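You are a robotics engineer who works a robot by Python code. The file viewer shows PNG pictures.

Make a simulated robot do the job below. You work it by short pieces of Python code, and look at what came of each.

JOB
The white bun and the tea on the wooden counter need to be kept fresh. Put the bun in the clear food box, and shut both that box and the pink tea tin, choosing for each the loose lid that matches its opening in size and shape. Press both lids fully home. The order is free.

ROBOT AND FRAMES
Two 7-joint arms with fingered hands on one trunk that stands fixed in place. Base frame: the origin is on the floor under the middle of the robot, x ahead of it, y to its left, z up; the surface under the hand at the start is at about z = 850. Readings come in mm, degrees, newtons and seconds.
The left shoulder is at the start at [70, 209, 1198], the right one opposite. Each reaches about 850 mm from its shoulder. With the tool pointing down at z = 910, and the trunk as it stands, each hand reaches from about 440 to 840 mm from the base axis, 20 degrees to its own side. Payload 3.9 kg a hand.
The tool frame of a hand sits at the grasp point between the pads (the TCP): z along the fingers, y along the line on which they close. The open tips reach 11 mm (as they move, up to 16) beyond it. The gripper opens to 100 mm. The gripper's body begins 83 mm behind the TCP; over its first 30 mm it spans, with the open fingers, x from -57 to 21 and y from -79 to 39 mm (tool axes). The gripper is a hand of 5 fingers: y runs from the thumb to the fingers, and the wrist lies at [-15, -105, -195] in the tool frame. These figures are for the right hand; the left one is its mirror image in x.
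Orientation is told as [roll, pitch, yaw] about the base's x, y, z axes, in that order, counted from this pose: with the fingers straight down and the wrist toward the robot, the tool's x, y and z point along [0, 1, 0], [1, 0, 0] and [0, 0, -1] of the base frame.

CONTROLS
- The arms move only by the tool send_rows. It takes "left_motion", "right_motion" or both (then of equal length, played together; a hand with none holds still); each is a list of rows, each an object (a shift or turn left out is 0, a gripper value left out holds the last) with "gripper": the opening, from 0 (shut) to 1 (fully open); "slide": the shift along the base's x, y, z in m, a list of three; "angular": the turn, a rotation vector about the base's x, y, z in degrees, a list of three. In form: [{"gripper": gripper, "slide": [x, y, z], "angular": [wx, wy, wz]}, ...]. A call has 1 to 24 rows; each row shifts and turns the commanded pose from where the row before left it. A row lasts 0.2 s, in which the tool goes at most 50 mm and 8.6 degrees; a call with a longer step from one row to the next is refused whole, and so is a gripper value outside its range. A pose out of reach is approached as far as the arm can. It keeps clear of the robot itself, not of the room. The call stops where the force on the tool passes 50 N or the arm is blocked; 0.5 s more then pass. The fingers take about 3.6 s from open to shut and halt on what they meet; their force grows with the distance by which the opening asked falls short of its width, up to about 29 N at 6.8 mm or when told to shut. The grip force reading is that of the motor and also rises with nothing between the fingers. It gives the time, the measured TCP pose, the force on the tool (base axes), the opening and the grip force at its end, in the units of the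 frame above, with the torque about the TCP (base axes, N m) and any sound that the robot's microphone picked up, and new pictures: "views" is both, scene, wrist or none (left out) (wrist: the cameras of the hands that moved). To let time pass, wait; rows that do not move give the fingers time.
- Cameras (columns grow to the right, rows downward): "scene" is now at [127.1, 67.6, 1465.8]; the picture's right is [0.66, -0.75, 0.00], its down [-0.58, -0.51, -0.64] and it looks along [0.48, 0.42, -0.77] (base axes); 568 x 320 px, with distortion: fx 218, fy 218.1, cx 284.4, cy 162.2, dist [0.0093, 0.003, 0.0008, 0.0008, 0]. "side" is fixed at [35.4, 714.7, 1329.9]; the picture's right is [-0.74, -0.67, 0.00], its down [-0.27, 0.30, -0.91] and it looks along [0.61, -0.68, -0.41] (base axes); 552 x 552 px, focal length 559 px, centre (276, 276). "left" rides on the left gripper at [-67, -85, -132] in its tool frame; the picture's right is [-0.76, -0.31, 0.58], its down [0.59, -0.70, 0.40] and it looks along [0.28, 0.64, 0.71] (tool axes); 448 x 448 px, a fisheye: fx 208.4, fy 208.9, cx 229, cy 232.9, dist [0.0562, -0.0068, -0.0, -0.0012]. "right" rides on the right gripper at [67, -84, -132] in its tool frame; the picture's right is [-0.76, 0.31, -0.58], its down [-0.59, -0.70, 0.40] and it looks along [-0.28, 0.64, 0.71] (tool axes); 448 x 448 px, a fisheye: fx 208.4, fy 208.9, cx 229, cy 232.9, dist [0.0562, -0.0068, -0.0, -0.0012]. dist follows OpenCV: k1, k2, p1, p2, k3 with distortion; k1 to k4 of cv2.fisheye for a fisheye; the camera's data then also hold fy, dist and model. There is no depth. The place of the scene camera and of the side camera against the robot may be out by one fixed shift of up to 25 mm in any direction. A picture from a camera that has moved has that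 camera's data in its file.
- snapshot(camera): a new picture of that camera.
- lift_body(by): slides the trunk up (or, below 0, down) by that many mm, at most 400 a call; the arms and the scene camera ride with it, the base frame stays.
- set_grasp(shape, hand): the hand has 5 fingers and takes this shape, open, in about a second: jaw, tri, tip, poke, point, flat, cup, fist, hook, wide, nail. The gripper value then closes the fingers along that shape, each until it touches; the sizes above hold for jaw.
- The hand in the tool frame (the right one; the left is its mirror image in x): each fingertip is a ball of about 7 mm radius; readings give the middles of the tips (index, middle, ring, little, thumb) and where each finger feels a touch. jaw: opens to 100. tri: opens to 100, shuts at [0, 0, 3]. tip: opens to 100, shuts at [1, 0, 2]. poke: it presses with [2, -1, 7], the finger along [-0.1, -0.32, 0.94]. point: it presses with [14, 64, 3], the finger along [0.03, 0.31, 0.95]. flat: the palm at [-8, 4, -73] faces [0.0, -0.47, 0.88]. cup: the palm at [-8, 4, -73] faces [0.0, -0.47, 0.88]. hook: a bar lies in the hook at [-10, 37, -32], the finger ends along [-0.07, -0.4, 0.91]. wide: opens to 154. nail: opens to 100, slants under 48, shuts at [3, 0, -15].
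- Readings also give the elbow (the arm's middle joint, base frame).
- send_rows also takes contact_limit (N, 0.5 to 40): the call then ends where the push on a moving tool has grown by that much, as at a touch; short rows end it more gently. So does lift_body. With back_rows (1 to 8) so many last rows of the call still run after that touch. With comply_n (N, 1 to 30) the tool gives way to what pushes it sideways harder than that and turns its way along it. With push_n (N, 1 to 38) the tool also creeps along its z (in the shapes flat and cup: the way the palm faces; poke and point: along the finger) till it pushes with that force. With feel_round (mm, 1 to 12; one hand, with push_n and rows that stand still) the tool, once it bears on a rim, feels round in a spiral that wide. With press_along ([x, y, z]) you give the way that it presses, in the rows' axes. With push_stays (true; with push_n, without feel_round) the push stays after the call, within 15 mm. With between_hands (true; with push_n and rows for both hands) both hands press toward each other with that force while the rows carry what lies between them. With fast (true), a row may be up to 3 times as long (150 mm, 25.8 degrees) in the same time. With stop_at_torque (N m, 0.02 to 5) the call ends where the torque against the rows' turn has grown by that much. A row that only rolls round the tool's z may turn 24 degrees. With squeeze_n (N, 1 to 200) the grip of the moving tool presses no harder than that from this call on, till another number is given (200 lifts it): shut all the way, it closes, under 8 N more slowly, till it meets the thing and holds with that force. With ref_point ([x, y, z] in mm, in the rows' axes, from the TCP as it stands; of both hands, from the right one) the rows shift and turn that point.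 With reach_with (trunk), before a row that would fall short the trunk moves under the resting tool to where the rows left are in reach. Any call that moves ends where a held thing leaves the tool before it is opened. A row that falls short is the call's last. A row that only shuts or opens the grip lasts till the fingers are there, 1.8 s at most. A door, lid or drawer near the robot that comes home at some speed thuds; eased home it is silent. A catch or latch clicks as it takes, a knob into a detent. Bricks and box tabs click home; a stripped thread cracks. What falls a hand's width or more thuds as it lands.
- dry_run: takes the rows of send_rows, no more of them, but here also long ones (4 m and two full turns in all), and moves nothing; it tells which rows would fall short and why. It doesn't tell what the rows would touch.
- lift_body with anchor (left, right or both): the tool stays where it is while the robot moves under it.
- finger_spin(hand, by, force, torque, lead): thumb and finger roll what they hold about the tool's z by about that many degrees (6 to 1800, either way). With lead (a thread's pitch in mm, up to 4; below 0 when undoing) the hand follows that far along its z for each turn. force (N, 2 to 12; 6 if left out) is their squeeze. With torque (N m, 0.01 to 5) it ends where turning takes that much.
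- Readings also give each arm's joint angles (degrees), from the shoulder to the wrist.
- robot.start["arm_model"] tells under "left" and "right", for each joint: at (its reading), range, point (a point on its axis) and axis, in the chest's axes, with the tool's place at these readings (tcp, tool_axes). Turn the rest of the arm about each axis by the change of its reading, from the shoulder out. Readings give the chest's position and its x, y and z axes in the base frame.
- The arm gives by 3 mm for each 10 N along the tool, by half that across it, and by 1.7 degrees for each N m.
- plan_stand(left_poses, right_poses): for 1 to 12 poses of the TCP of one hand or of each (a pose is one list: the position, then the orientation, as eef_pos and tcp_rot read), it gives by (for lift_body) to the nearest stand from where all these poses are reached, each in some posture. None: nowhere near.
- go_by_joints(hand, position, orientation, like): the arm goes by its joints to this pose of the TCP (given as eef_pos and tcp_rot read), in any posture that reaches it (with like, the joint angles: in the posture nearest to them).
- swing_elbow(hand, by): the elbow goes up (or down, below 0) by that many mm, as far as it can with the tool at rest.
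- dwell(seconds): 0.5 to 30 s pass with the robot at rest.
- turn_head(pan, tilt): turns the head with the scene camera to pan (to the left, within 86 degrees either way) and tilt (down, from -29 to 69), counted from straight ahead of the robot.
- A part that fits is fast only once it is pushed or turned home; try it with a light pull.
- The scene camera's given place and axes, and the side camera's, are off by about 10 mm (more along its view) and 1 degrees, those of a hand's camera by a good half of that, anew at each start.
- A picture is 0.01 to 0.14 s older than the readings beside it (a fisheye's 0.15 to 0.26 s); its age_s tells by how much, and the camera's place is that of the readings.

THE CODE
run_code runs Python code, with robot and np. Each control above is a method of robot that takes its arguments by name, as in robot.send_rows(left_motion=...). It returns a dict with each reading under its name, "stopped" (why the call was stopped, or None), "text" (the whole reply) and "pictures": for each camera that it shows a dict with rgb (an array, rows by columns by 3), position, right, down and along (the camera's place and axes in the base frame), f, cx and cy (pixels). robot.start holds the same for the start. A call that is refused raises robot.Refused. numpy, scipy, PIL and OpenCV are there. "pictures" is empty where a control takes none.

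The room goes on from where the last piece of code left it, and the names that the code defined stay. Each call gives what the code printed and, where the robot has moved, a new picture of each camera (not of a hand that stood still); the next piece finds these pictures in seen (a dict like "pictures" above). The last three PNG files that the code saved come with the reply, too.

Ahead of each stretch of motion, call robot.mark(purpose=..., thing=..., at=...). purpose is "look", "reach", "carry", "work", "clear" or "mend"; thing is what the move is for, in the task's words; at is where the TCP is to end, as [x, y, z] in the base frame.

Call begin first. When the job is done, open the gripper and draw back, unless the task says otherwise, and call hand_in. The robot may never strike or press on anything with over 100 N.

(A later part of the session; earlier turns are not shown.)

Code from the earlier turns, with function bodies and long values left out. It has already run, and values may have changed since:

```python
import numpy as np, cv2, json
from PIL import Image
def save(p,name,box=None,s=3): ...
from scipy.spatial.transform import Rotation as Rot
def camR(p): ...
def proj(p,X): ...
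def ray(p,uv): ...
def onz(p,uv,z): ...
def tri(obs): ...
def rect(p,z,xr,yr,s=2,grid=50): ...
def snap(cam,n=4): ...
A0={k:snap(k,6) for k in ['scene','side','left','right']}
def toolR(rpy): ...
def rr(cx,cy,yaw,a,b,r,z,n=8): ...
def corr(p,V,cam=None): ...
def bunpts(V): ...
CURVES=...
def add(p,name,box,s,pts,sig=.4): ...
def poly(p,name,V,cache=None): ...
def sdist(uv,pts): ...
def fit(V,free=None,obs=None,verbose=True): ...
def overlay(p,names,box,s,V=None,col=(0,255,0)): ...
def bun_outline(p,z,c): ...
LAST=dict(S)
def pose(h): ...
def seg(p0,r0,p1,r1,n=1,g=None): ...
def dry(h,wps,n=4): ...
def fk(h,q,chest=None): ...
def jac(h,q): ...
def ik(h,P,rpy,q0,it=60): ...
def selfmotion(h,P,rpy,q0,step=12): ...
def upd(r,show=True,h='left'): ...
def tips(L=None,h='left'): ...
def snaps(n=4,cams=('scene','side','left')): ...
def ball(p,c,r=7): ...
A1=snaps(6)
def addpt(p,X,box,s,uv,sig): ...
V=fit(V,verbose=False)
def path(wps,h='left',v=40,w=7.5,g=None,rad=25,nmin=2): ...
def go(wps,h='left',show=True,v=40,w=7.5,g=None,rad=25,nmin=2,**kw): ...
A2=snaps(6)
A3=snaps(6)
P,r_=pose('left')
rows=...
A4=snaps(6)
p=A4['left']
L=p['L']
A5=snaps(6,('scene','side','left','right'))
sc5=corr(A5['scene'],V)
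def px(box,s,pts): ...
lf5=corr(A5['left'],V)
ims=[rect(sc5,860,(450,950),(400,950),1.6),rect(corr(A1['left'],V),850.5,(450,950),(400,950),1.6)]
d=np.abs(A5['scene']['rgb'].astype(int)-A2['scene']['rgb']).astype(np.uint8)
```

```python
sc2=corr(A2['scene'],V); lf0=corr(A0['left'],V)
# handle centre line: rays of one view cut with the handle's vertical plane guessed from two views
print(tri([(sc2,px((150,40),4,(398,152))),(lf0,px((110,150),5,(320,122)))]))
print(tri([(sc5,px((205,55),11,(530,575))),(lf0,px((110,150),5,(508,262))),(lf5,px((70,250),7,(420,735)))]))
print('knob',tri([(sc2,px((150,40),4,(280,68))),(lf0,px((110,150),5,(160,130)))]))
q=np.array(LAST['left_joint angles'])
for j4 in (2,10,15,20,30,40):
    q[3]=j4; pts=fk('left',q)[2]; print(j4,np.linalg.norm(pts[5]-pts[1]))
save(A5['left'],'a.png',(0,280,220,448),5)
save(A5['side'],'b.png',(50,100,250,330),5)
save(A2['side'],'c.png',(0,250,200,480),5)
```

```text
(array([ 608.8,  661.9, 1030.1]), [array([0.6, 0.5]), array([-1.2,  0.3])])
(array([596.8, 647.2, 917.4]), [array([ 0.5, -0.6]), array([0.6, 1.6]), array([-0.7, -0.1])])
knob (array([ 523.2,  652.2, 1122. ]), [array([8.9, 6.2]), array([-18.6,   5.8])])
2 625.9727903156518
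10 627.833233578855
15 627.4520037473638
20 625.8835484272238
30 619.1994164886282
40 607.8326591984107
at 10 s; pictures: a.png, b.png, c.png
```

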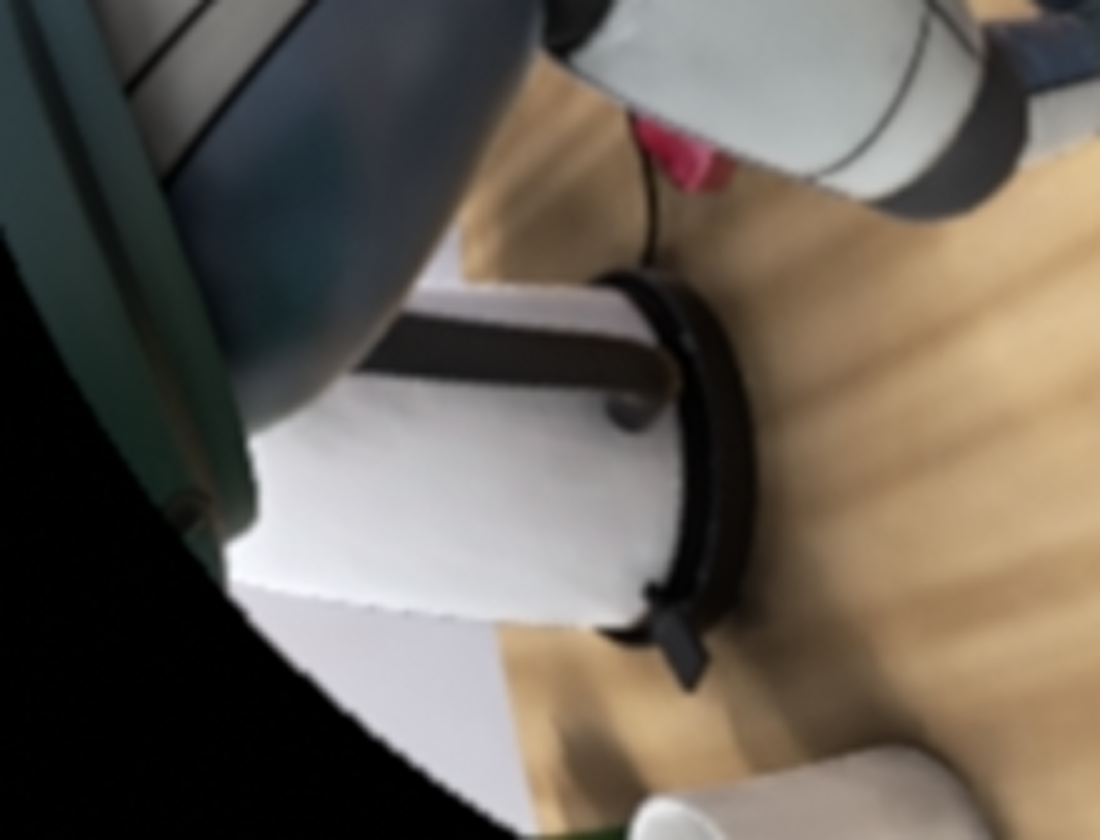

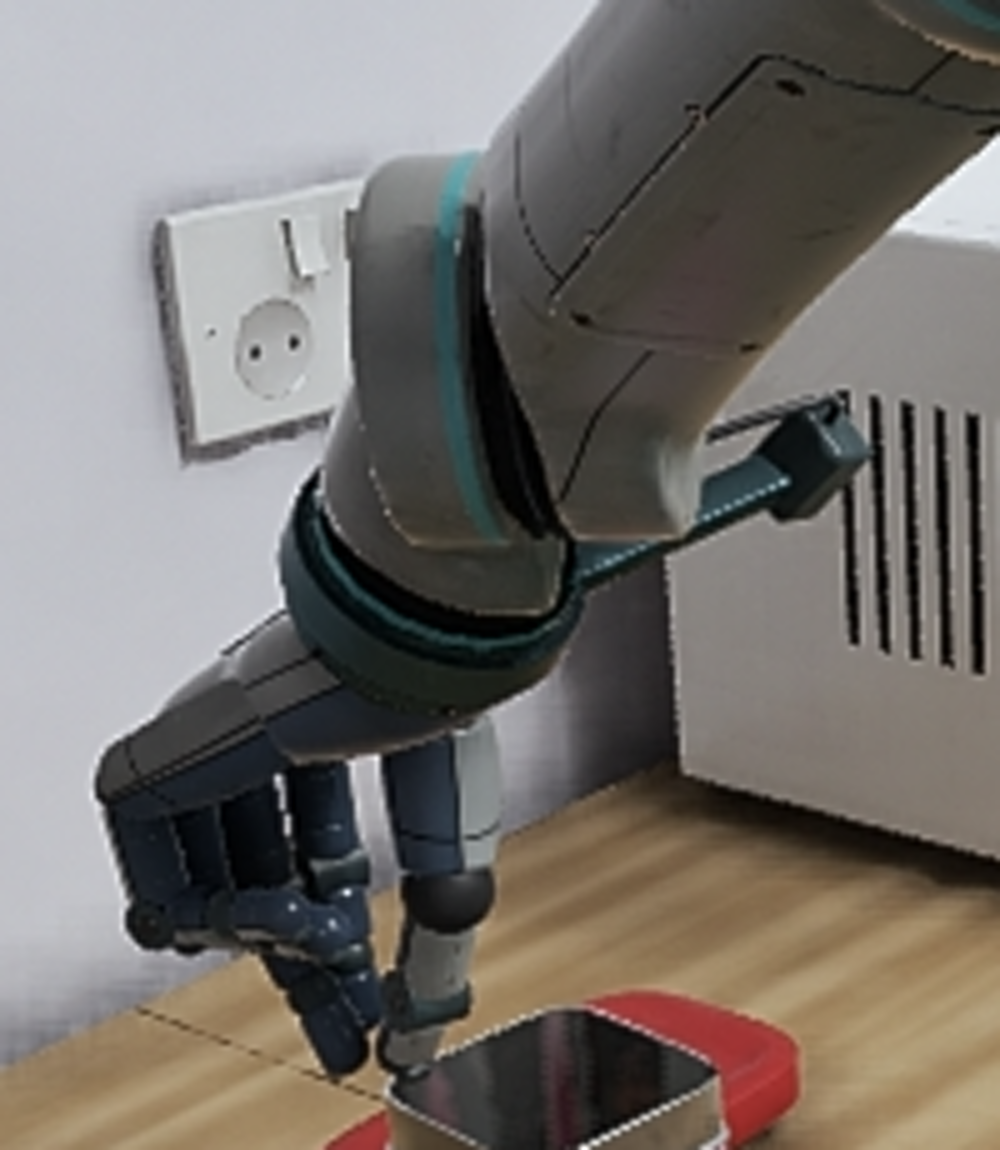

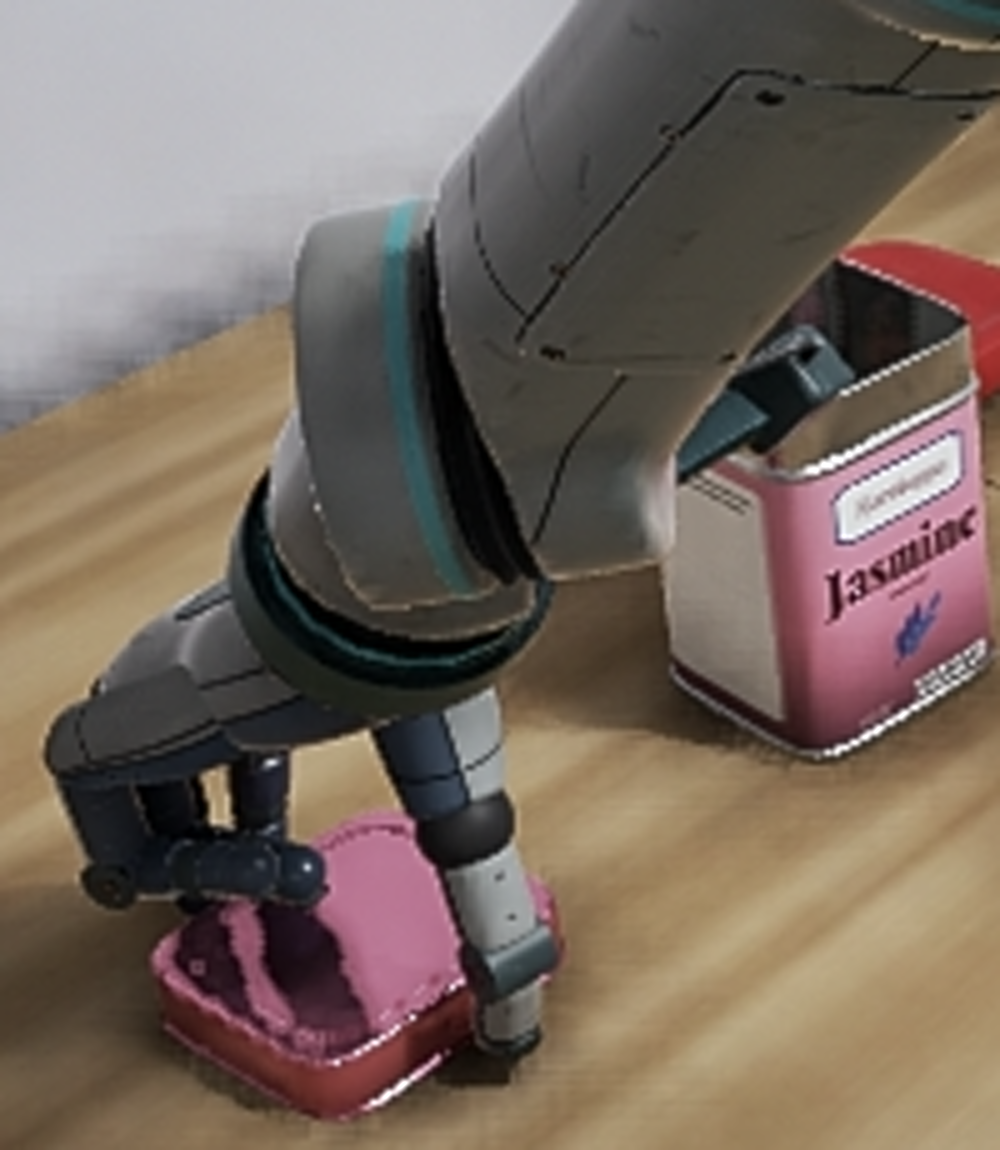

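```python
robot.mark(purpose='mend',thing='dropped pink tin lid',at=[675,630,850])
r=upd(robot.set_grasp(shape='point',hand='left'))
A6=snaps(3)
save(A6['side'],'a.png',(50,180,200,330),6); save(A6['left'],'b.png',None,2); save(snap('right',3),'c.png',(10,30,170,170),6)
ft=np.array(LAST['left_fingertips']); WR=np.array([15,-105,-195.])
for rpy in [(0,-8,52),(10,-8,45),(20,-8,38),(10,-14,48),(20,-14,42)]:
    R=toolR(rpy); tcp=np.array([724,674,863])-R@ft[0]; w=tcp+R@WR
    print(rpy,tcp,'wrist',w,'hd',np.hypot(w[0]-70,w[1]-209).round(),'tips z',(tcp+ft@R.T)[:,2],robot.plan_stand(left_poses=[list(tcp)+list(rpy)])['text'])
```

```text
time: 11.8
left_eef_pos: [599.9, 357.3, 1004.0]
left_tcp_rot: [-0.2, 0.0, 4.3]
left_contact_force: [-0.9, 0.1, -1.0]
left_ft_torque: [-0.01, 0.0, -0.01]
left_grip_width: 0.0
left_grip_force: 0.0
left_shape: point
left_fingertips: [[-14.5, 67.4, -6.2], [10.3, -19.0, -42.2], [23.3, -20.6, -43.3], [34.2, -16.8, -46.0], [-19.7, 31.6, -25.4]]
left_joint angles: [149.0, 46.4, 7.8, 99.1, -70.6, -29.9, 45.4]
left_elbow: [198.4, 416.9, 1358.9]
chest position: [0.8, -0.9, 1198.5]
(0, -8, 52) [672.  631.  847.5] wrist [ 579.5  536.9 1026. ] hd 606.0 tips z [863.  886.6 887.5 890.7 877. ] by: None
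(10, -8, 45) [666.3 638.  850.1] wrist [ 587.1  531.8 1028.2] hd 610.0 tips z [863.  890.3 893.4 898.5 875.8] by: None
(20, -8, 38) [661.8 645.4 852.8] wrist [ 591.6  523.8 1024.7] hd 609.0 tips z [863.  892.9 898.1 904.8 874.1] by: None
(10, -14, 48) [669.4 636.3 843.2] wrist [ 583.9  512.8 1006.7] hd 597.0 tips z [863.  880.7 883.5 888.9 871.8] by: None
(20, -14, 42) [665.  642.1 845.9] wrist [ 590.6  504.3 1003.2] hd 599.0 tips z [863.  883.2 888.1 895.1 870.1] by: None
at 12 s; pictures: scene, left, side, a.png, b.png, c.png
```

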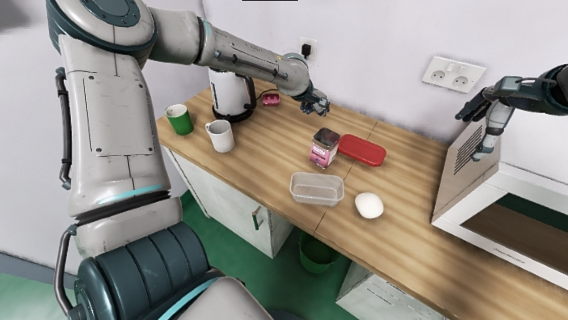

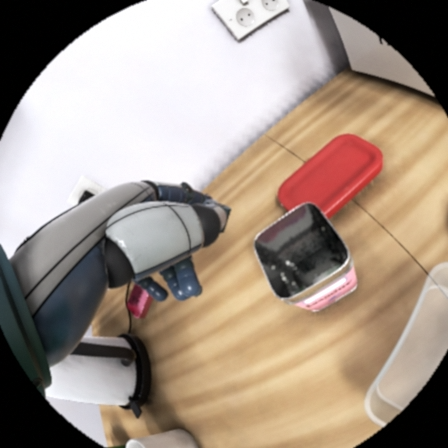

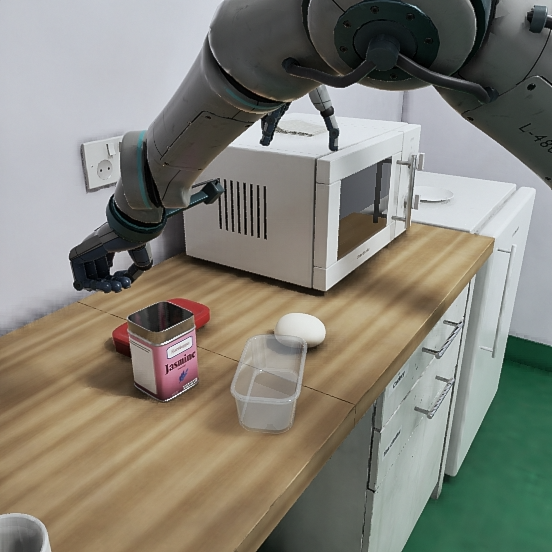

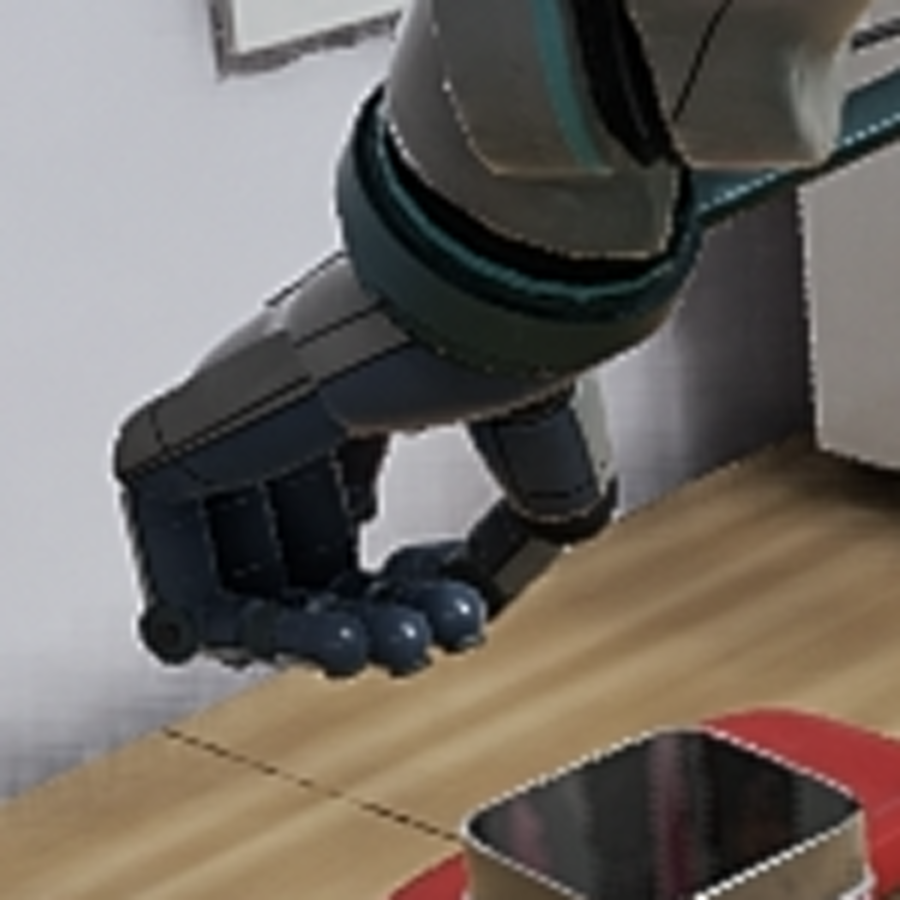

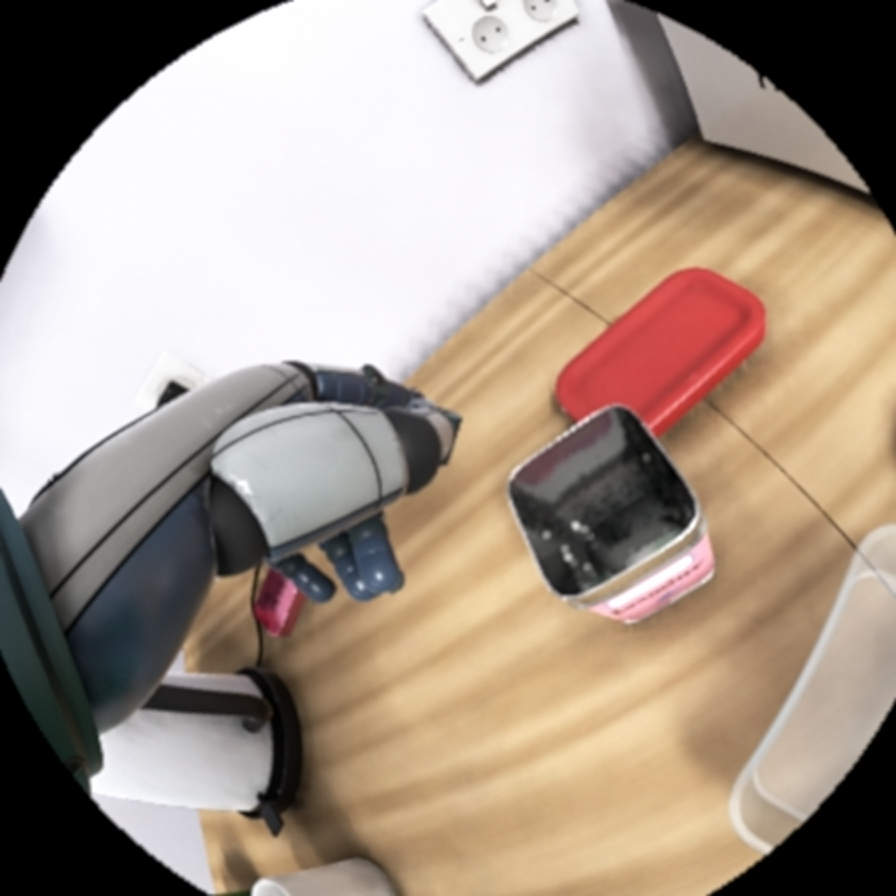

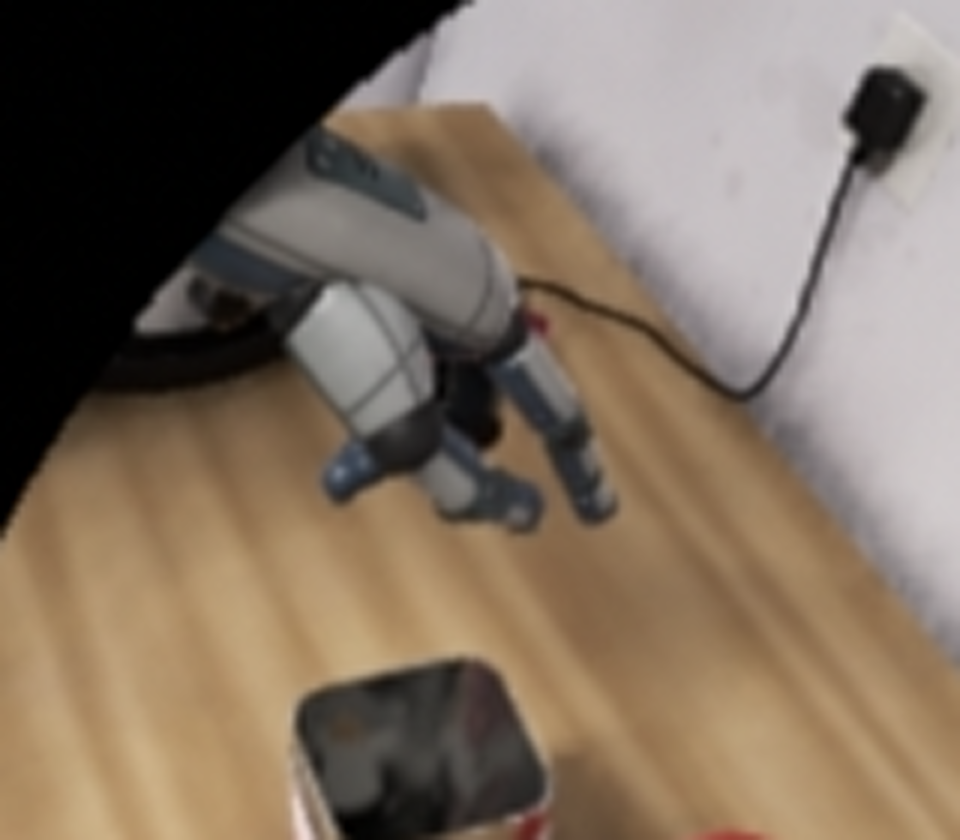

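```python
SH=np.array([70,208.5,1198.3])
def tcp_for(tip,rpy,t=None): return np.array(tip,float)-toolR(rpy)@(ft[0] if t is None else t)
rpy=(10,-10,45)
for tip in [(700,650,960),(715,665,960),(724,674,960),(730,680,960),(724,674,900),(724,674,863),(712,662,863)]:
    tcp=tcp_for(tip,rpy); w=tcp+toolR(rpy)@WR
    print(tip,'d',np.linalg.norm(w-SH).round(),robot.plan_stand(left_poses=[list(tcp)+list(rpy)])['text'])
    dry('left',[(tcp,rpy)],10)
```

```text
(700, 650, 960) d 577.0 by: -100.0
every row is in reach
left fingertips at the last pose, as now bent (base frame): [[699.0, 651.0, 959.0], [623.0, 598.0, 984.0], [612.0, 606.0, 988.0], [606.0, 616.0, 992.0], [679.0, 619.0, 970.0]]
(715, 665, 960) d 597.0 by: -100.0
every row is in reach
left fingertips at the last pose, as now bent (base frame): [[714.0, 666.0, 959.0], [638.0, 613.0, 984.0], [627.0, 621.0, 988.0], [621.0, 631.0, 992.0], [694.0, 634.0, 970.0]]
(724, 674, 960) d 610.0 by: None
every row is in reach
left fingertips at the last pose, as now bent (base frame): [[723.0, 675.0, 959.0], [647.0, 622.0, 984.0], [636.0, 630.0, 988.0], [630.0, 640.0, 992.0], [703.0, 643.0, 970.0]]
(730, 680, 960) d 618.0 by: None
every row is in reach
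left fingertips at the last pose, as now bent (base frame): [[729.0, 681.0, 959.0], [653.0, 628.0, 984.0], [642.0, 636.0, 988.0], [636.0, 646.0, 992.0], [709.0, 649.0, 970.0]]
(724, 674, 900) d 620.0 by: None
every row is in reach
left fingertips at the last pose, as now bent (base frame): [[723.0, 675.0, 899.0], [647.0, 622.0, 924.0], [636.0, 630.0, 928.0], [630.0, 640.0, 932.0], [703.0, 643.0, 910.0]]
(724, 674, 863) d 630.0 by: None
left hand would fall short: row 10 (row 10: the arm is stretched; short by 4.0 mm and 1.0 degrees; the last pose is in reach with the trunk moved by -50.0 mm; with reach_with the robot looks for a place from which the rows are in reach)
left fingertips at the last pose, as now bent (base frame): [[723.0, 675.0, 862.0], [647.0, 622.0, 887.0], [636.0, 630.0, 891.0], [630.0, 640.0, 895.0], [703.0, 643.0, 873.0]]
(712, 662, 863) d 614.0 by: -100.0
every row is in reach
left fingertips at the last pose, as now bent (base frame): [[711.0, 663.0, 862.0], [635.0, 610.0, 887.0], [624.0, 618.0, 891.0], [618.0, 628.0, 895.0], [691.0, 631.0, 873.0]]
at 12 s; pictures: scene, side
```

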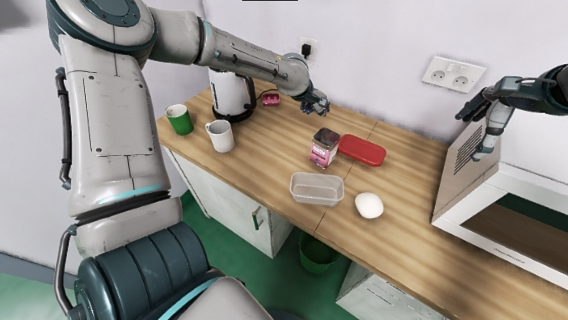

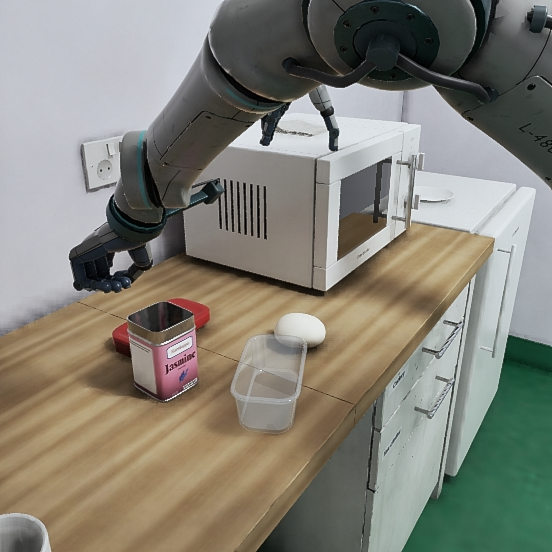

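```python
def segd(P,a,b):
    a=np.array(a,float); b=np.array(b,float); t=np.clip((P-a)@(b-a)/((b-a)@(b-a)),0,1); return np.linalg.norm(P-a-t[:,None]*(b-a),axis=1)
HULL=np.array([(58,y,z) for y,z in [(40,-30),(40,-83),(0,-60),(0,-110),(-30,-90),(-53,-127)]]+[(55,-75,-150)],float)
def clear_kettle(tcp,rpy):
    R=toolR(rpy); H=tcp+HULL@R.T; w=(tcp+R@WR)[None]
    return round(segd(H,(598,650,905),(609,662,1040)).min()-13),round(segd(w,(598,650,905),(609,662,1040)).min()-13-55),round(segd(H,(578,772,850),(578,772,1080)).min()-92)
rpy=(12,-10,46)
for tip in [(724,674,905),(724,674,863),(700,640,863),(670,585,863)]: print(clear_kettle(tcp_for(tip,rpy),rpy))
r=upd(robot.lift_body(by=-80,anchor='both')); print(LAST['right_eef_pos'],LAST['right_contact_force'])
CH=np.array(LAST['chest position'])
rows=path([(tcp_for((690,540,985),(6,-5,30)),(6,-5,30)),(tcp_for((722,671,900),rpy),rpy)],v=35)
print(robot.dry_run(left_motion=rows)['text'])
```

```text
(12, 76, 15)
(11, 72, 15)
(13, 109, 30)
(31, 170, 75)
time: 13.5
left_eef_pos: [599.9, 357.3, 1004.2]
left_tcp_rot: [-0.2, 0.0, 4.3]
left_contact_force: [-0.5, 0.9, 0.5]
left_ft_torque: [-0.03, 0.01, -0.01]
left_grip_width: 93.0
left_grip_force: 0.0
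left_shape: point
left_fingertips: [[-14.7, 62.0, -4.6], [9.5, -19.0, -45.7], [22.7, -22.4, -50.7], [34.2, -19.7, -55.3], [-16.6, 30.5, -23.4]]
left_joint angles: [157.5, 48.1, 11.2, 97.2, -58.3, -43.2, 39.7]
left_elbow: [172.4, 418.4, 1288.4]
chest position: [-0.0, -0.5, 1118.5]
[610.1, -0.4, 1159.5] [0.1, 0.1, -0.5]
every row is in reach
left fingertips at the last pose, as now bent (base frame): [[718.0, 669.0, 896.0], [646.0, 616.0, 927.0], [635.0, 621.0, 934.0], [629.0, 629.0, 941.0], [699.0, 639.0, 909.0]]
at 13 s; pictures: scene, left, side
```

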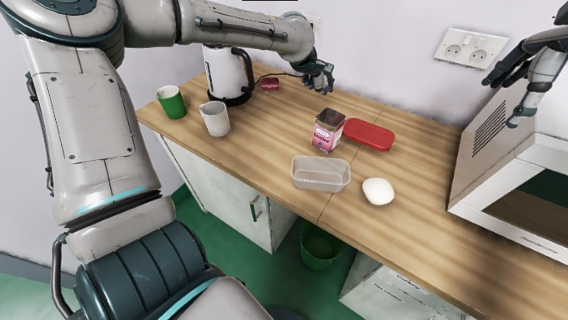

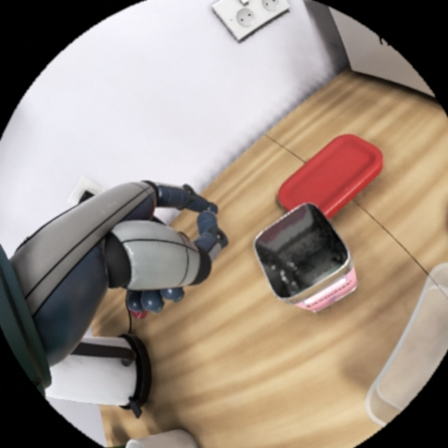

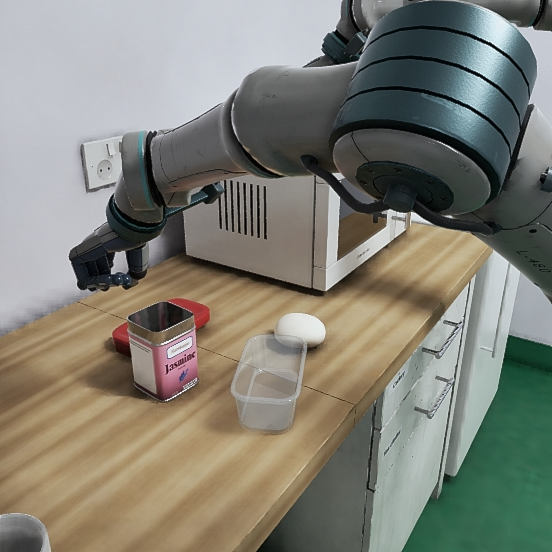

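```python
ft=np.array(LAST['left_fingertips']); SH=np.array([70,208.5,1118.5])
A7=snaps(3)
sc7=corr(A7['scene'],V)
save(A7['scene'],'a.png',(235,55,305,110),16)
for tip in [(724,674,863),(731,667,863)]:
  for rpy in [(12,-10,52),(12,-10,56),(20,-10,46),(20,-10,50),(28,-10,42),(28,-6,42),(5,-10,60),(12,-14,58),(20,-14,54)]:
    tcp=tcp_for(tip,rpy); R=toolR(rpy)
    print(tip,rpy,clear_kettle(tcp,rpy),np.linalg.norm(tcp+R@WR-SH).round(),'thumb',tcp+R@ft[4],'cam z',(tcp+R@[-72,-82,-124])[2].round())
```

```text
(724, 674, 863) (12, -10, 52) (20, 80, 19) 627.0 thumb [707.5 643.5 875.3] cam z 941.0
(724, 674, 863) (12, -10, 56) (22, 89, 22) 633.0 thumb [709.7 642.5 875.3] cam z 941.0
(724, 674, 863) (20, -10, 46) (23, 86, 21) 628.0 thumb [706.3 643.9 874.3] cam z 929.0
(724, 674, 863) (20, -10, 50) (26, 94, 24) 635.0 thumb [708.5 642.7 874.3] cam z 929.0
(724, 674, 863) (28, -10, 42) (29, 96, 27) 630.0 thumb [705.9 643.6 873. ] cam z 915.0
(724, 674, 863) (28, -6, 42) (30, 91, 27) 638.0 thumb [706.5 644.1 875.3] cam z 926.0
(724, 674, 863) (5, -10, 60) (18, 83, 20) 629.0 thumb [709.9 642.6 875.8] cam z 950.0
(724, 674, 863) (12, -14, 58) (22, 100, 24) 630.0 thumb [710.4 641.3 872.8] cam z 930.0
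(724, 674, 863) (20, -14, 54) (27, 108, 27) 636.0 thumb [710.3 641.1 871.9] cam z 918.0
(731, 667, 863) (12, -10, 52) (27, 88, 29) 630.0 thumb [714.5 636.5 875.3] cam z 941.0
(731, 667, 863) (12, -10, 56) (30, 96, 31) 636.0 thumb [716.7 635.5 875.3] cam z 941.0
(731, 667, 863) (20, -10, 46) (31, 93, 31) 630.0 thumb [713.3 636.9 874.3] cam z 929.0
(731, 667, 863) (20, -10, 50) (34, 102, 34) 638.0 thumb [715.5 635.7 874.3] cam z 929.0
(731, 667, 863) (28, -10, 42) (36, 103, 37) 633.0 thumb [712.9 636.6 873. ] cam z 915.0
(731, 667, 863) (28, -6, 42) (39, 98, 37) 641.0 thumb [713.5 637.1 875.3] cam z 926.0
(731, 667, 863) (5, -10, 60) (27, 90, 30) 631.0 thumb [716.9 635.6 875.8] cam z 950.0
(731, 667, 863) (12, -14, 58) (31, 108, 34) 633.0 thumb [717.4 634.3 872.8] cam z 930.0
(731, 667, 863) (20, -14, 54) (36, 116, 37) 639.0 thumb [717.3 634.1 871.9] cam z 918.0
at 13 s; pictures: a.png
```

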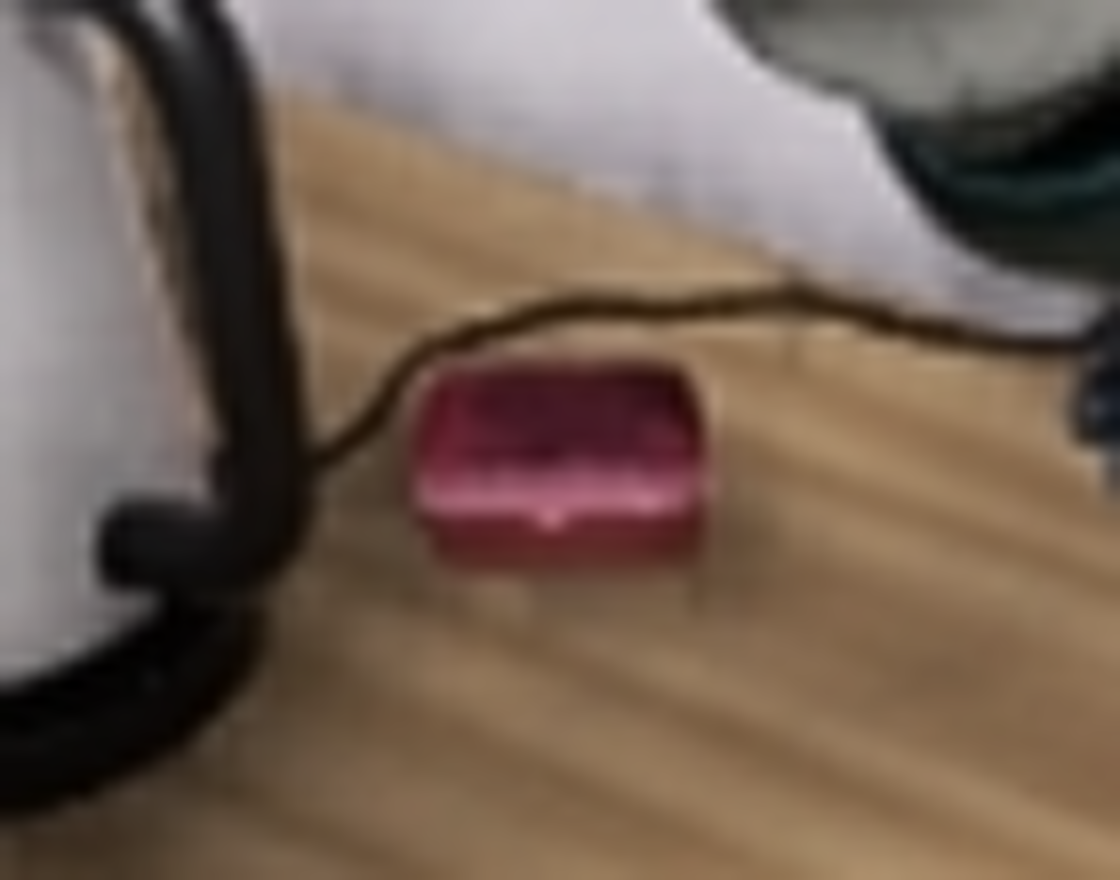

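```python
V.update(qx=737,qy=687,qyaw=45)
CURVES['H_q']=lambda V:np.vstack([rr(V['qx'],V['qy'],V['qyaw'],75.3,75.3,13,V['z0']+1),rr(V['qx'],V['qy'],V['qyaw'],77,77,14,V['z0']+17)])
CURVES['q_top']=lambda V:rr(V['qx'],V['qy'],V['qyaw'],76,76,13.5,V['z0']+17)
CURVES['q_bot']=lambda V:rr(V['qx'],V['qy'],V['qyaw'],75.3,75.3,13,V['z0']+1)
o=[(A7['scene'],'H_q',px((235,55),16,[(412,460),(425,400),(470,368),(560,360),(660,362),(698,400),(708,470),(700,540),(650,568),(550,570),(460,568),(425,530)]),.4),
   (A5['scene'],'H_q',px((205,55),11,[(630,490),(640,445),(680,428),(740,425),(800,430),(822,480),(815,540),(770,560),(700,562),(650,555)]),.4),
   (A6['left'],'H_q',px((0,0),2,[(255,612),(262,590),(275,634),(290,630),(300,610)]),.7)]
V=fit(V,['qx','qy','qyaw'],o)
c=np.array([V['qx'],V['qy']]); n=np.array([np.cos(np.radians(V['qyaw'])),np.sin(np.radians(V['qyaw']))]); rgt=np.array([n[1],-n[0]])
best=[]
for lat in (0,6,12):
  tip=np.r_[c-23*n+lat*rgt,864]
  for ro in range(0,36,4):
    for pi in range(-16,-3,2):
      for ya in range(20,64,2):
        rpy=(ro,pi,ya); tcp=tcp_for(tip,rpy); R=toolR(rpy); d=np.linalg.norm(tcp+R@WR-SH); cz=(tcp+R@[-72,-82,-124])[2]
        if d<621 and cz>895: best.append((min(clear_kettle(tcp,rpy)),lat,rpy,round(d),round(cz),tip,tcp+R@ft[4]))
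best.sort(key=lambda b:-b[0])
for b in best[:6]+[b for b in best if b[1]==6][:6]: print(b)
```

```text
qx 737.57±0.76; qy 687.88±0.80; qyaw 43.30±1.71
[('scene', 'H_q', 0.23), ('scene', 'H_q', 0.28), ('left', 'H_q', 1.17)]
(34, 12, (32, -14, 38), 619, 898, array([729.1, 663.4, 864. ]), array([709.3, 633.2, 870.9]))
(34, 12, (32, -12, 36), 619, 903, array([729.1, 663.4, 864. ]), array([708.4, 634.1, 872.1]))
(34, 12, (32, -10, 34), 619, 909, array([729.1, 663.4, 864. ]), array([707.7, 635. , 873.2]))
(33, 12, (32, -14, 36), 616, 898, array([729.1, 663.4, 864. ]), array([708.2, 633.9, 870.9]))
(33, 12, (32, -12, 34), 615, 903, array([729.1, 663.4, 864. ]), array([707.4, 634.8, 872.1]))
(32, 12, (28, -16, 42), 619, 900, array([729.1, 663.4, 864. ]), array([710.4, 632.4, 870.4]))
(31, 6, (32, -10, 36), 621, 909, array([724.9, 667.7, 864. ]), array([704.6, 638.6, 873.2]))
(30, 6, (32, -12, 38), 621, 903, array([724.9, 667.7, 864. ]), array([705.3, 637.7, 872.1]))
(29, 6, (32, -14, 38), 618, 898, array([724.9, 667.7, 864. ]), array([705.1, 637.6, 870.9]))
(29, 6, (32, -12, 36), 617, 903, array([724.9, 667.7, 864. ]), array([704.3, 638.4, 872.1]))
(28, 6, (28, -14, 42), 621, 905, array([724.9, 667.7, 864. ]), array([706.4, 636.9, 871.6]))
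(28, 6, (28, -12, 40), 620, 911, array([724.9, 667.7, 864. ]), array([705.6, 637.8, 872.8]))
at 13 s; pictures: none, as the robot has not moved
```

```python
def trace(rows,h='left'):
    p,r=pose(h); R=Rot.from_euler('xyz',r,degrees=True); out=[]
    for w in rows:
        p=p+np.array(w.get('slide',[0,0,0]))*1000; R=Rot.from_rotvec(w.get('angular',[0,0,0]),degrees=True)*R; out.append((p,R.as_euler('xyz',degrees=True)))
    return out
RP=(28,-12,38); TIP=np.array([726.3,666.3,864])
rows=path([(tcp_for((725,560,975),(20,-9,28)),(20,-9,28)),(tcp_for(TIP+[0,0,34],RP),RP)],v=35)
print([clear_kettle(p,r) for p,r in trace(rows)])
print(robot.dry_run(left_motion=rows)['text'])
r=upd(robot.send_rows(left_motion=rows))
A8=snaps(4); T=tips(); print(T)
p=A8['left']; Image.fromarray(overlay(p,['q_top','q_bot']+[ball(p,T[i]) for i in(0,4)],(140,160,300,320),7)).save('a.png')
save(A8['scene'],'b.png',(200,30,340,130),9)
```

```text
[(215, 280, 251), (185, 264, 221), (156, 247, 193), (129, 229, 165), (104, 210, 139), (83, 190, 115), (66, 167, 93), (52, 144, 71), (35, 122, 52), (27, 108, 38), (26, 101, 32)]
every row is in reach
left fingertips at the last pose, as now bent (base frame): [[726.0, 668.0, 897.0], [654.0, 614.0, 927.0], [645.0, 618.0, 936.0], [641.0, 625.0, 946.0], [706.0, 637.0, 906.0]]
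time: 16.1
left_eef_pos: [668.1, 640.6, 888.8]
left_tcp_rot: [28.2, -11.9, 38.0]
left_contact_force: [0.1, -0.1, 0.7]
left_ft_torque: [0.0, 0.01, -0.01]
left_grip_width: 93.0
left_grip_force: 0.0
left_shape: point
left_fingertips: [[-14.7, 62.0, -4.6], [9.5, -19.0, -45.7], [22.7, -22.4, -50.7], [34.2, -19.7, -55.3], [-16.6, 30.5, -23.4]]
left_joint angles: [104.1, 30.8, 3.7, 36.5, -64.5, -42.9, 61.4]
left_elbow: [318.2, 356.2, 1151.2]
left joints allow a turn about the tool's z of: [30.0, -20.0]
chest position: [-0.3, -0.6, 1118.8]
[[725.7 666.4 898.8]
 [654.3 613.1 928.7]
 [644.3 617.  938.4]
 [639.9 623.7 948.2]
 [705.4 637.1 907.6]]
at 16 s; pictures: scene, left, side, a.png, b.png
```

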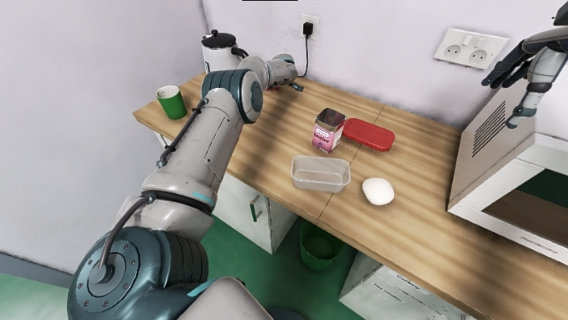

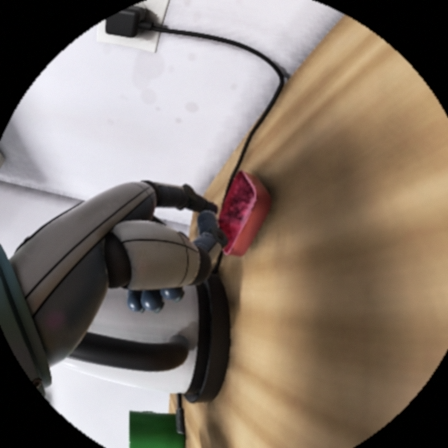

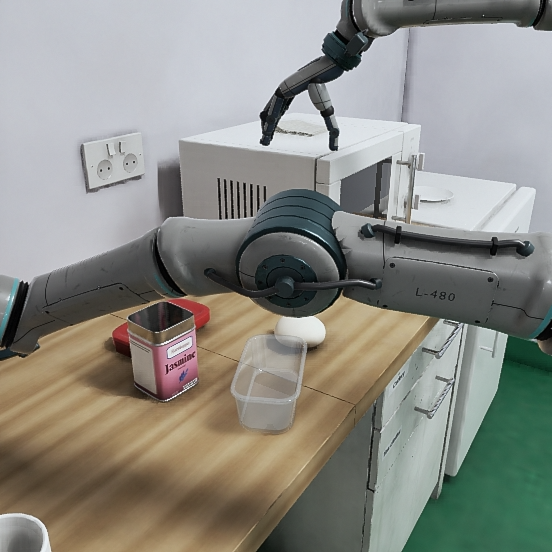

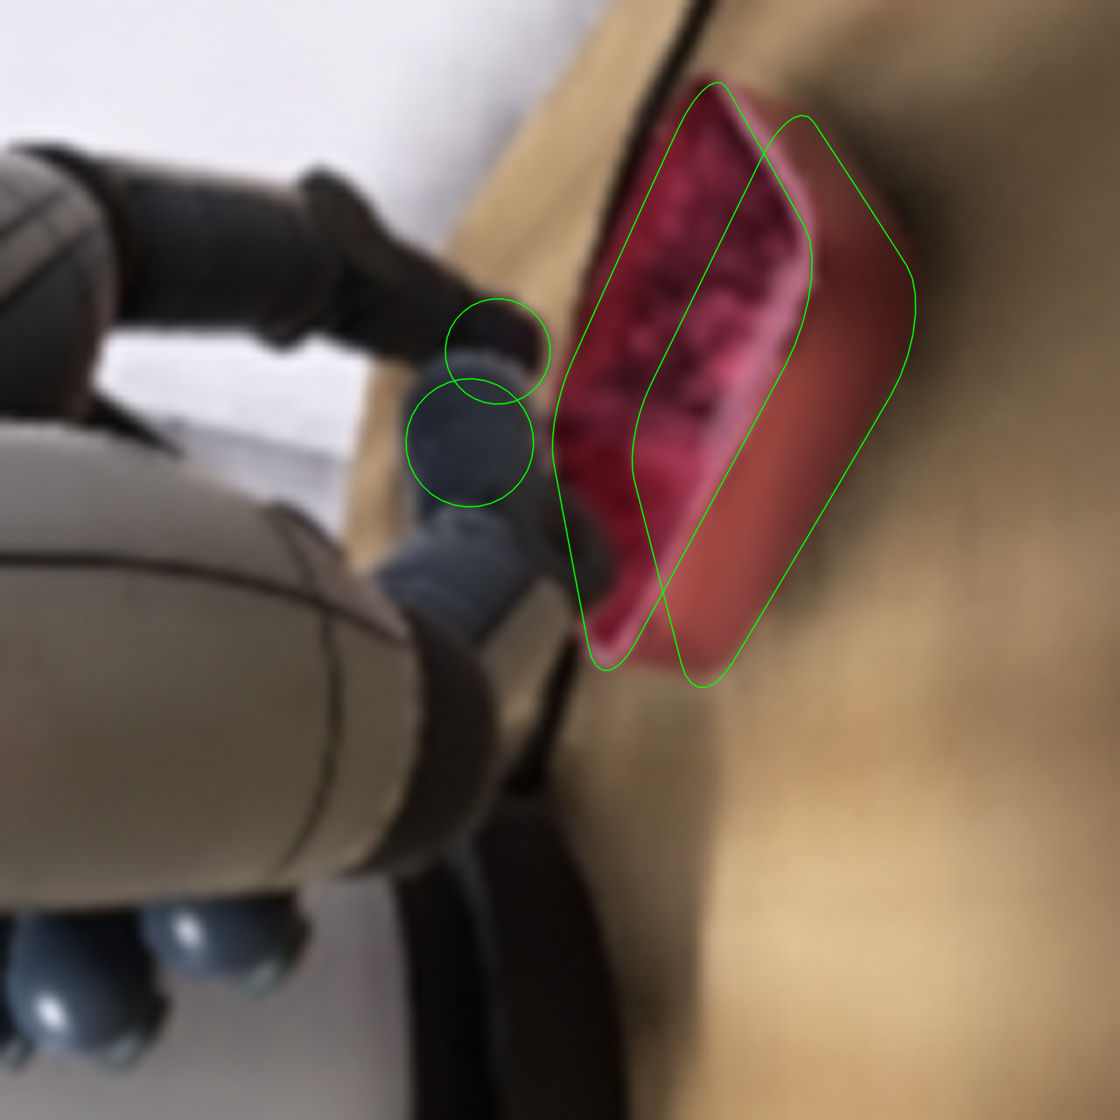

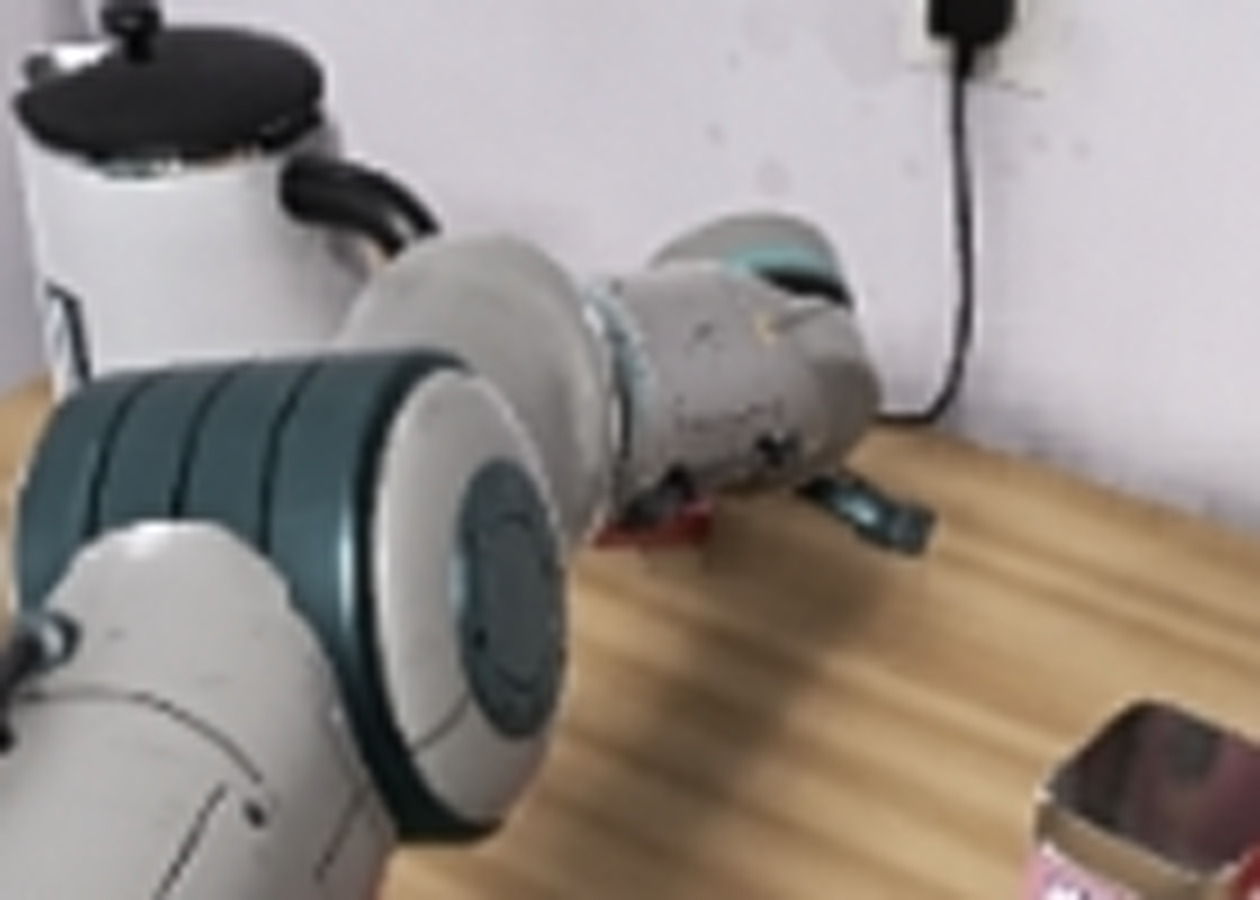

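```python
SPH=[((-72,-82,-124),18),((-40,-80,-135),15),((15,-105,-195),55),((15,-72,-150),42),((35,-30,-108),23),((-3,-30,-108),23),((45,25,-75),14),((-10,25,-75),14),((45,0,-90),15),((46,25,-33),10),((-5,-50,-70),18),((0,-55,-20),12)]
def boxd(P,cx,cy,yaw,a,b,z1):
    c,s=np.cos(np.radians(yaw)),np.sin(np.radians(yaw)); d=P[:,:2]-[cx,cy]
    q=np.c_[np.abs(d@[c,s])-a/2,np.abs(d@[-s,c])-b/2,P[:,2]-z1]
    return np.linalg.norm(np.maximum(q,0),axis=1)+np.minimum(q.max(1),0)
def clear(tcp,rpy,sph=None):
    sph=sph or SPH
    P=tcp+np.array([s[0] for s in sph],float)@toolR(rpy).T; r=np.array([s[1] for s in sph])
    D=dict(handle=segd(P,(598,650,905),(609,662,1040))-13,kettle=segd(P,(578,772,850),(578,772,1080))-92,mug=boxd(P,411,640,0,100,110,960),
      tin=boxd(P,V['tx'],V['ty'],V['tyaw'],76,76,966),box=boxd(P,V['bx'],V['by'],V['byaw'],92,166,912),top=P[:,2]-850.5)
    return {k:int((v-r).min()) for k,v in D.items()}
def minclear(rows,sph=None):
    L=[clear(p,r,sph) for p,r in trace(rows)]; return {k:min(l[k] for l in L) for k in L[0]}
TIP=np.array([726.3,666.3,862.5])
rows1=path([(tcp_for(TIP,RP),RP)],v=14)
sv=dict(LAST); LAST['left_eef_pos'],LAST['left_tcp_rot']=trace(rows1)[-1]
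rows2=path([(tcp_for((690,592,862.5),(24,-10,28)),(24,-10,28)),(tcp_for((612,470,862.5),(20,-7,-10)),(20,-7,-10))],v=16,w=4,rad=20)
LAST.update(sv); rows=rows1+rows2
print(len(rows),minclear(rows)); print(np.array([p+toolR(r)@ft[0] for p,r in trace(rows)]))
print(robot.dry_run(left_motion=rows)['text'])
```

```text
21 {'handle': 24, 'kettle': 32, 'mug': 72, 'tin': 62, 'box': 67, 'top': -4}
[[725.8 666.4 893.7]
 [725.9 666.4 883.6]
 [726.1 666.3 873.6]
 [726.2 666.3 866. ]
 [726.3 666.3 862.5]
 [722.6 658.5 862.5]
 [715.1 643.  862.4]
 [707.5 627.4 862.4]
 [699.8 611.8 862.4]
 [692.3 597.4 862.5]
 [685.2 583.3 862.4]
 [678.3 570.5 862.3]
 [671.1 558.  862.2]
 [663.7 545.5 862.1]
 [656.  533.  862.1]
 [647.9 520.5 862.1]
 [639.6 508.1 862.1]
 [631.  495.7 862.2]
 [622.1 483.4 862.3]
 [615.2 474.3 862.4]
 [612.  470.  862.5]]
every row is in reach
left fingertips at the last pose, as now bent (base frame): [[613.0, 472.0, 860.0], [529.0, 495.0, 897.0], [527.0, 506.0, 906.0], [531.0, 514.0, 914.0], [578.0, 468.0, 874.0]]
at 16 s; pictures: scene, side
```

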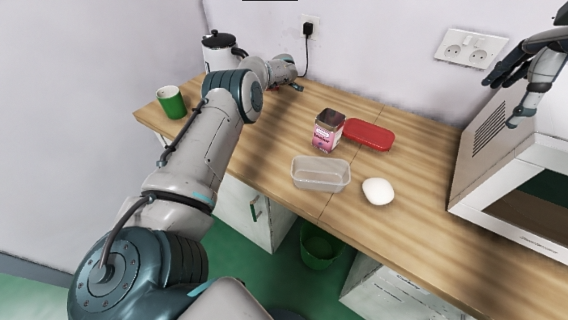

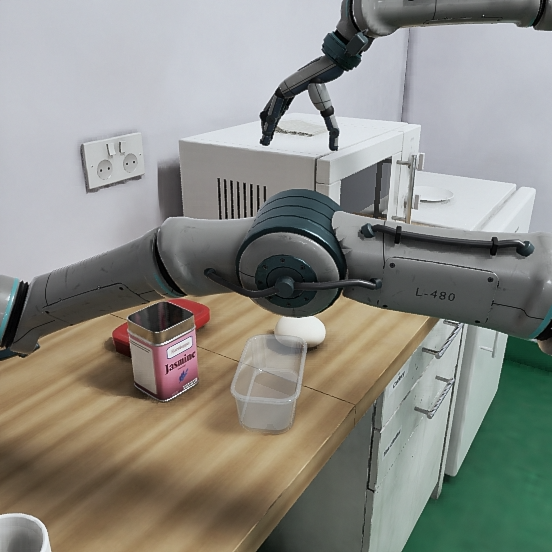

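```python
r=upd(robot.send_rows(left_motion=rows1,contact_limit=5)); print(tips())
if r['stopped'] is None:
    E=(22,-7,0); e=tcp_for((612,470,862.5),E)
    robot.mark(purpose='mend',thing='dropped pink tin lid',at=[float(a) for a in e])
    rows2=path([(tcp_for((690,592,862.5),(25,-10,30)),(25,-10,30)),(e,E)],v=16,w=4,rad=20)
    print(minclear(rows2))
    r=upd(robot.send_rows(left_motion=rows2)); print(tips())
A9=snaps(4)
save(A9['left'],'a.png',(140,140,300,300),7); save(A9['side'],'b.png',(0,350,140,490),8)
```

```text
time: 18.1
left_eef_pos: [668.2, 642.4, 851.4]
left_tcp_rot: [27.7, -11.8, 38.1]
left_contact_force: [-0.2, 0.6, -1.0]
left_ft_torque: [0.02, 0.02, 0.0]
left_grip_width: 93.0
left_grip_force: 0.2
left_shape: point
left_fingertips: [[-14.7, 62.0, -4.6], [9.5, -19.0, -45.7], [22.7, -22.4, -50.7], [34.2, -19.7, -55.3], [-16.6, 30.5, -23.4]]
left_joint angles: [96.7, 30.2, 4.8, 30.7, -62.8, -40.8, 61.3]
left_elbow: [323.5, 352.1, 1117.5]
left joints allow a turn about the tool's z of: [20.0, -10.0]
chest position: [-0.1, -0.5, 1118.8]
[[725.8 668.3 861.4]
 [654.3 615.2 891.4]
 [644.2 619.1 901.1]
 [639.8 625.9 910.9]
 [705.4 639.1 870.4]]
{'handle': 24, 'kettle': 33, 'mug': 91, 'tin': 49, 'box': 36, 'top': -4}
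time: 21.4
left_eef_pos: [552.2, 485.4, 855.7]
left_tcp_rot: [22.2, -7.2, -0.1]
left_contact_force: [0.1, 0.3, 0.1]
left_ft_torque: [0.02, -0.04, 0.03]
left_grip_width: 93.0
left_grip_force: 0.0
left_shape: point
left_fingertips: [[-14.0, 63.1, -3.7], [9.5, -19.0, -45.7], [22.7, -22.4, -50.7], [34.2, -19.7, -55.3], [-16.6, 30.5, -23.4]]
left_joint angles: [150.0, 45.8, -12.8, 106.0, -148.4, -24.7, 100.8]
left_elbow: [193.4, 420.2, 1273.9]
left joints allow a turn about the tool's z of: [220.0, -150.0]
chest position: [-0.1, -0.4, 1118.3]
[[615.  470.9 861.8]
 [527.6 477.  898.9]
 [523.  487.3 908. ]
 [524.6 496.2 916.8]
 [580.5 461.1 874.8]]
at 21 s; pictures: scene, left, side, a.png, b.png
```

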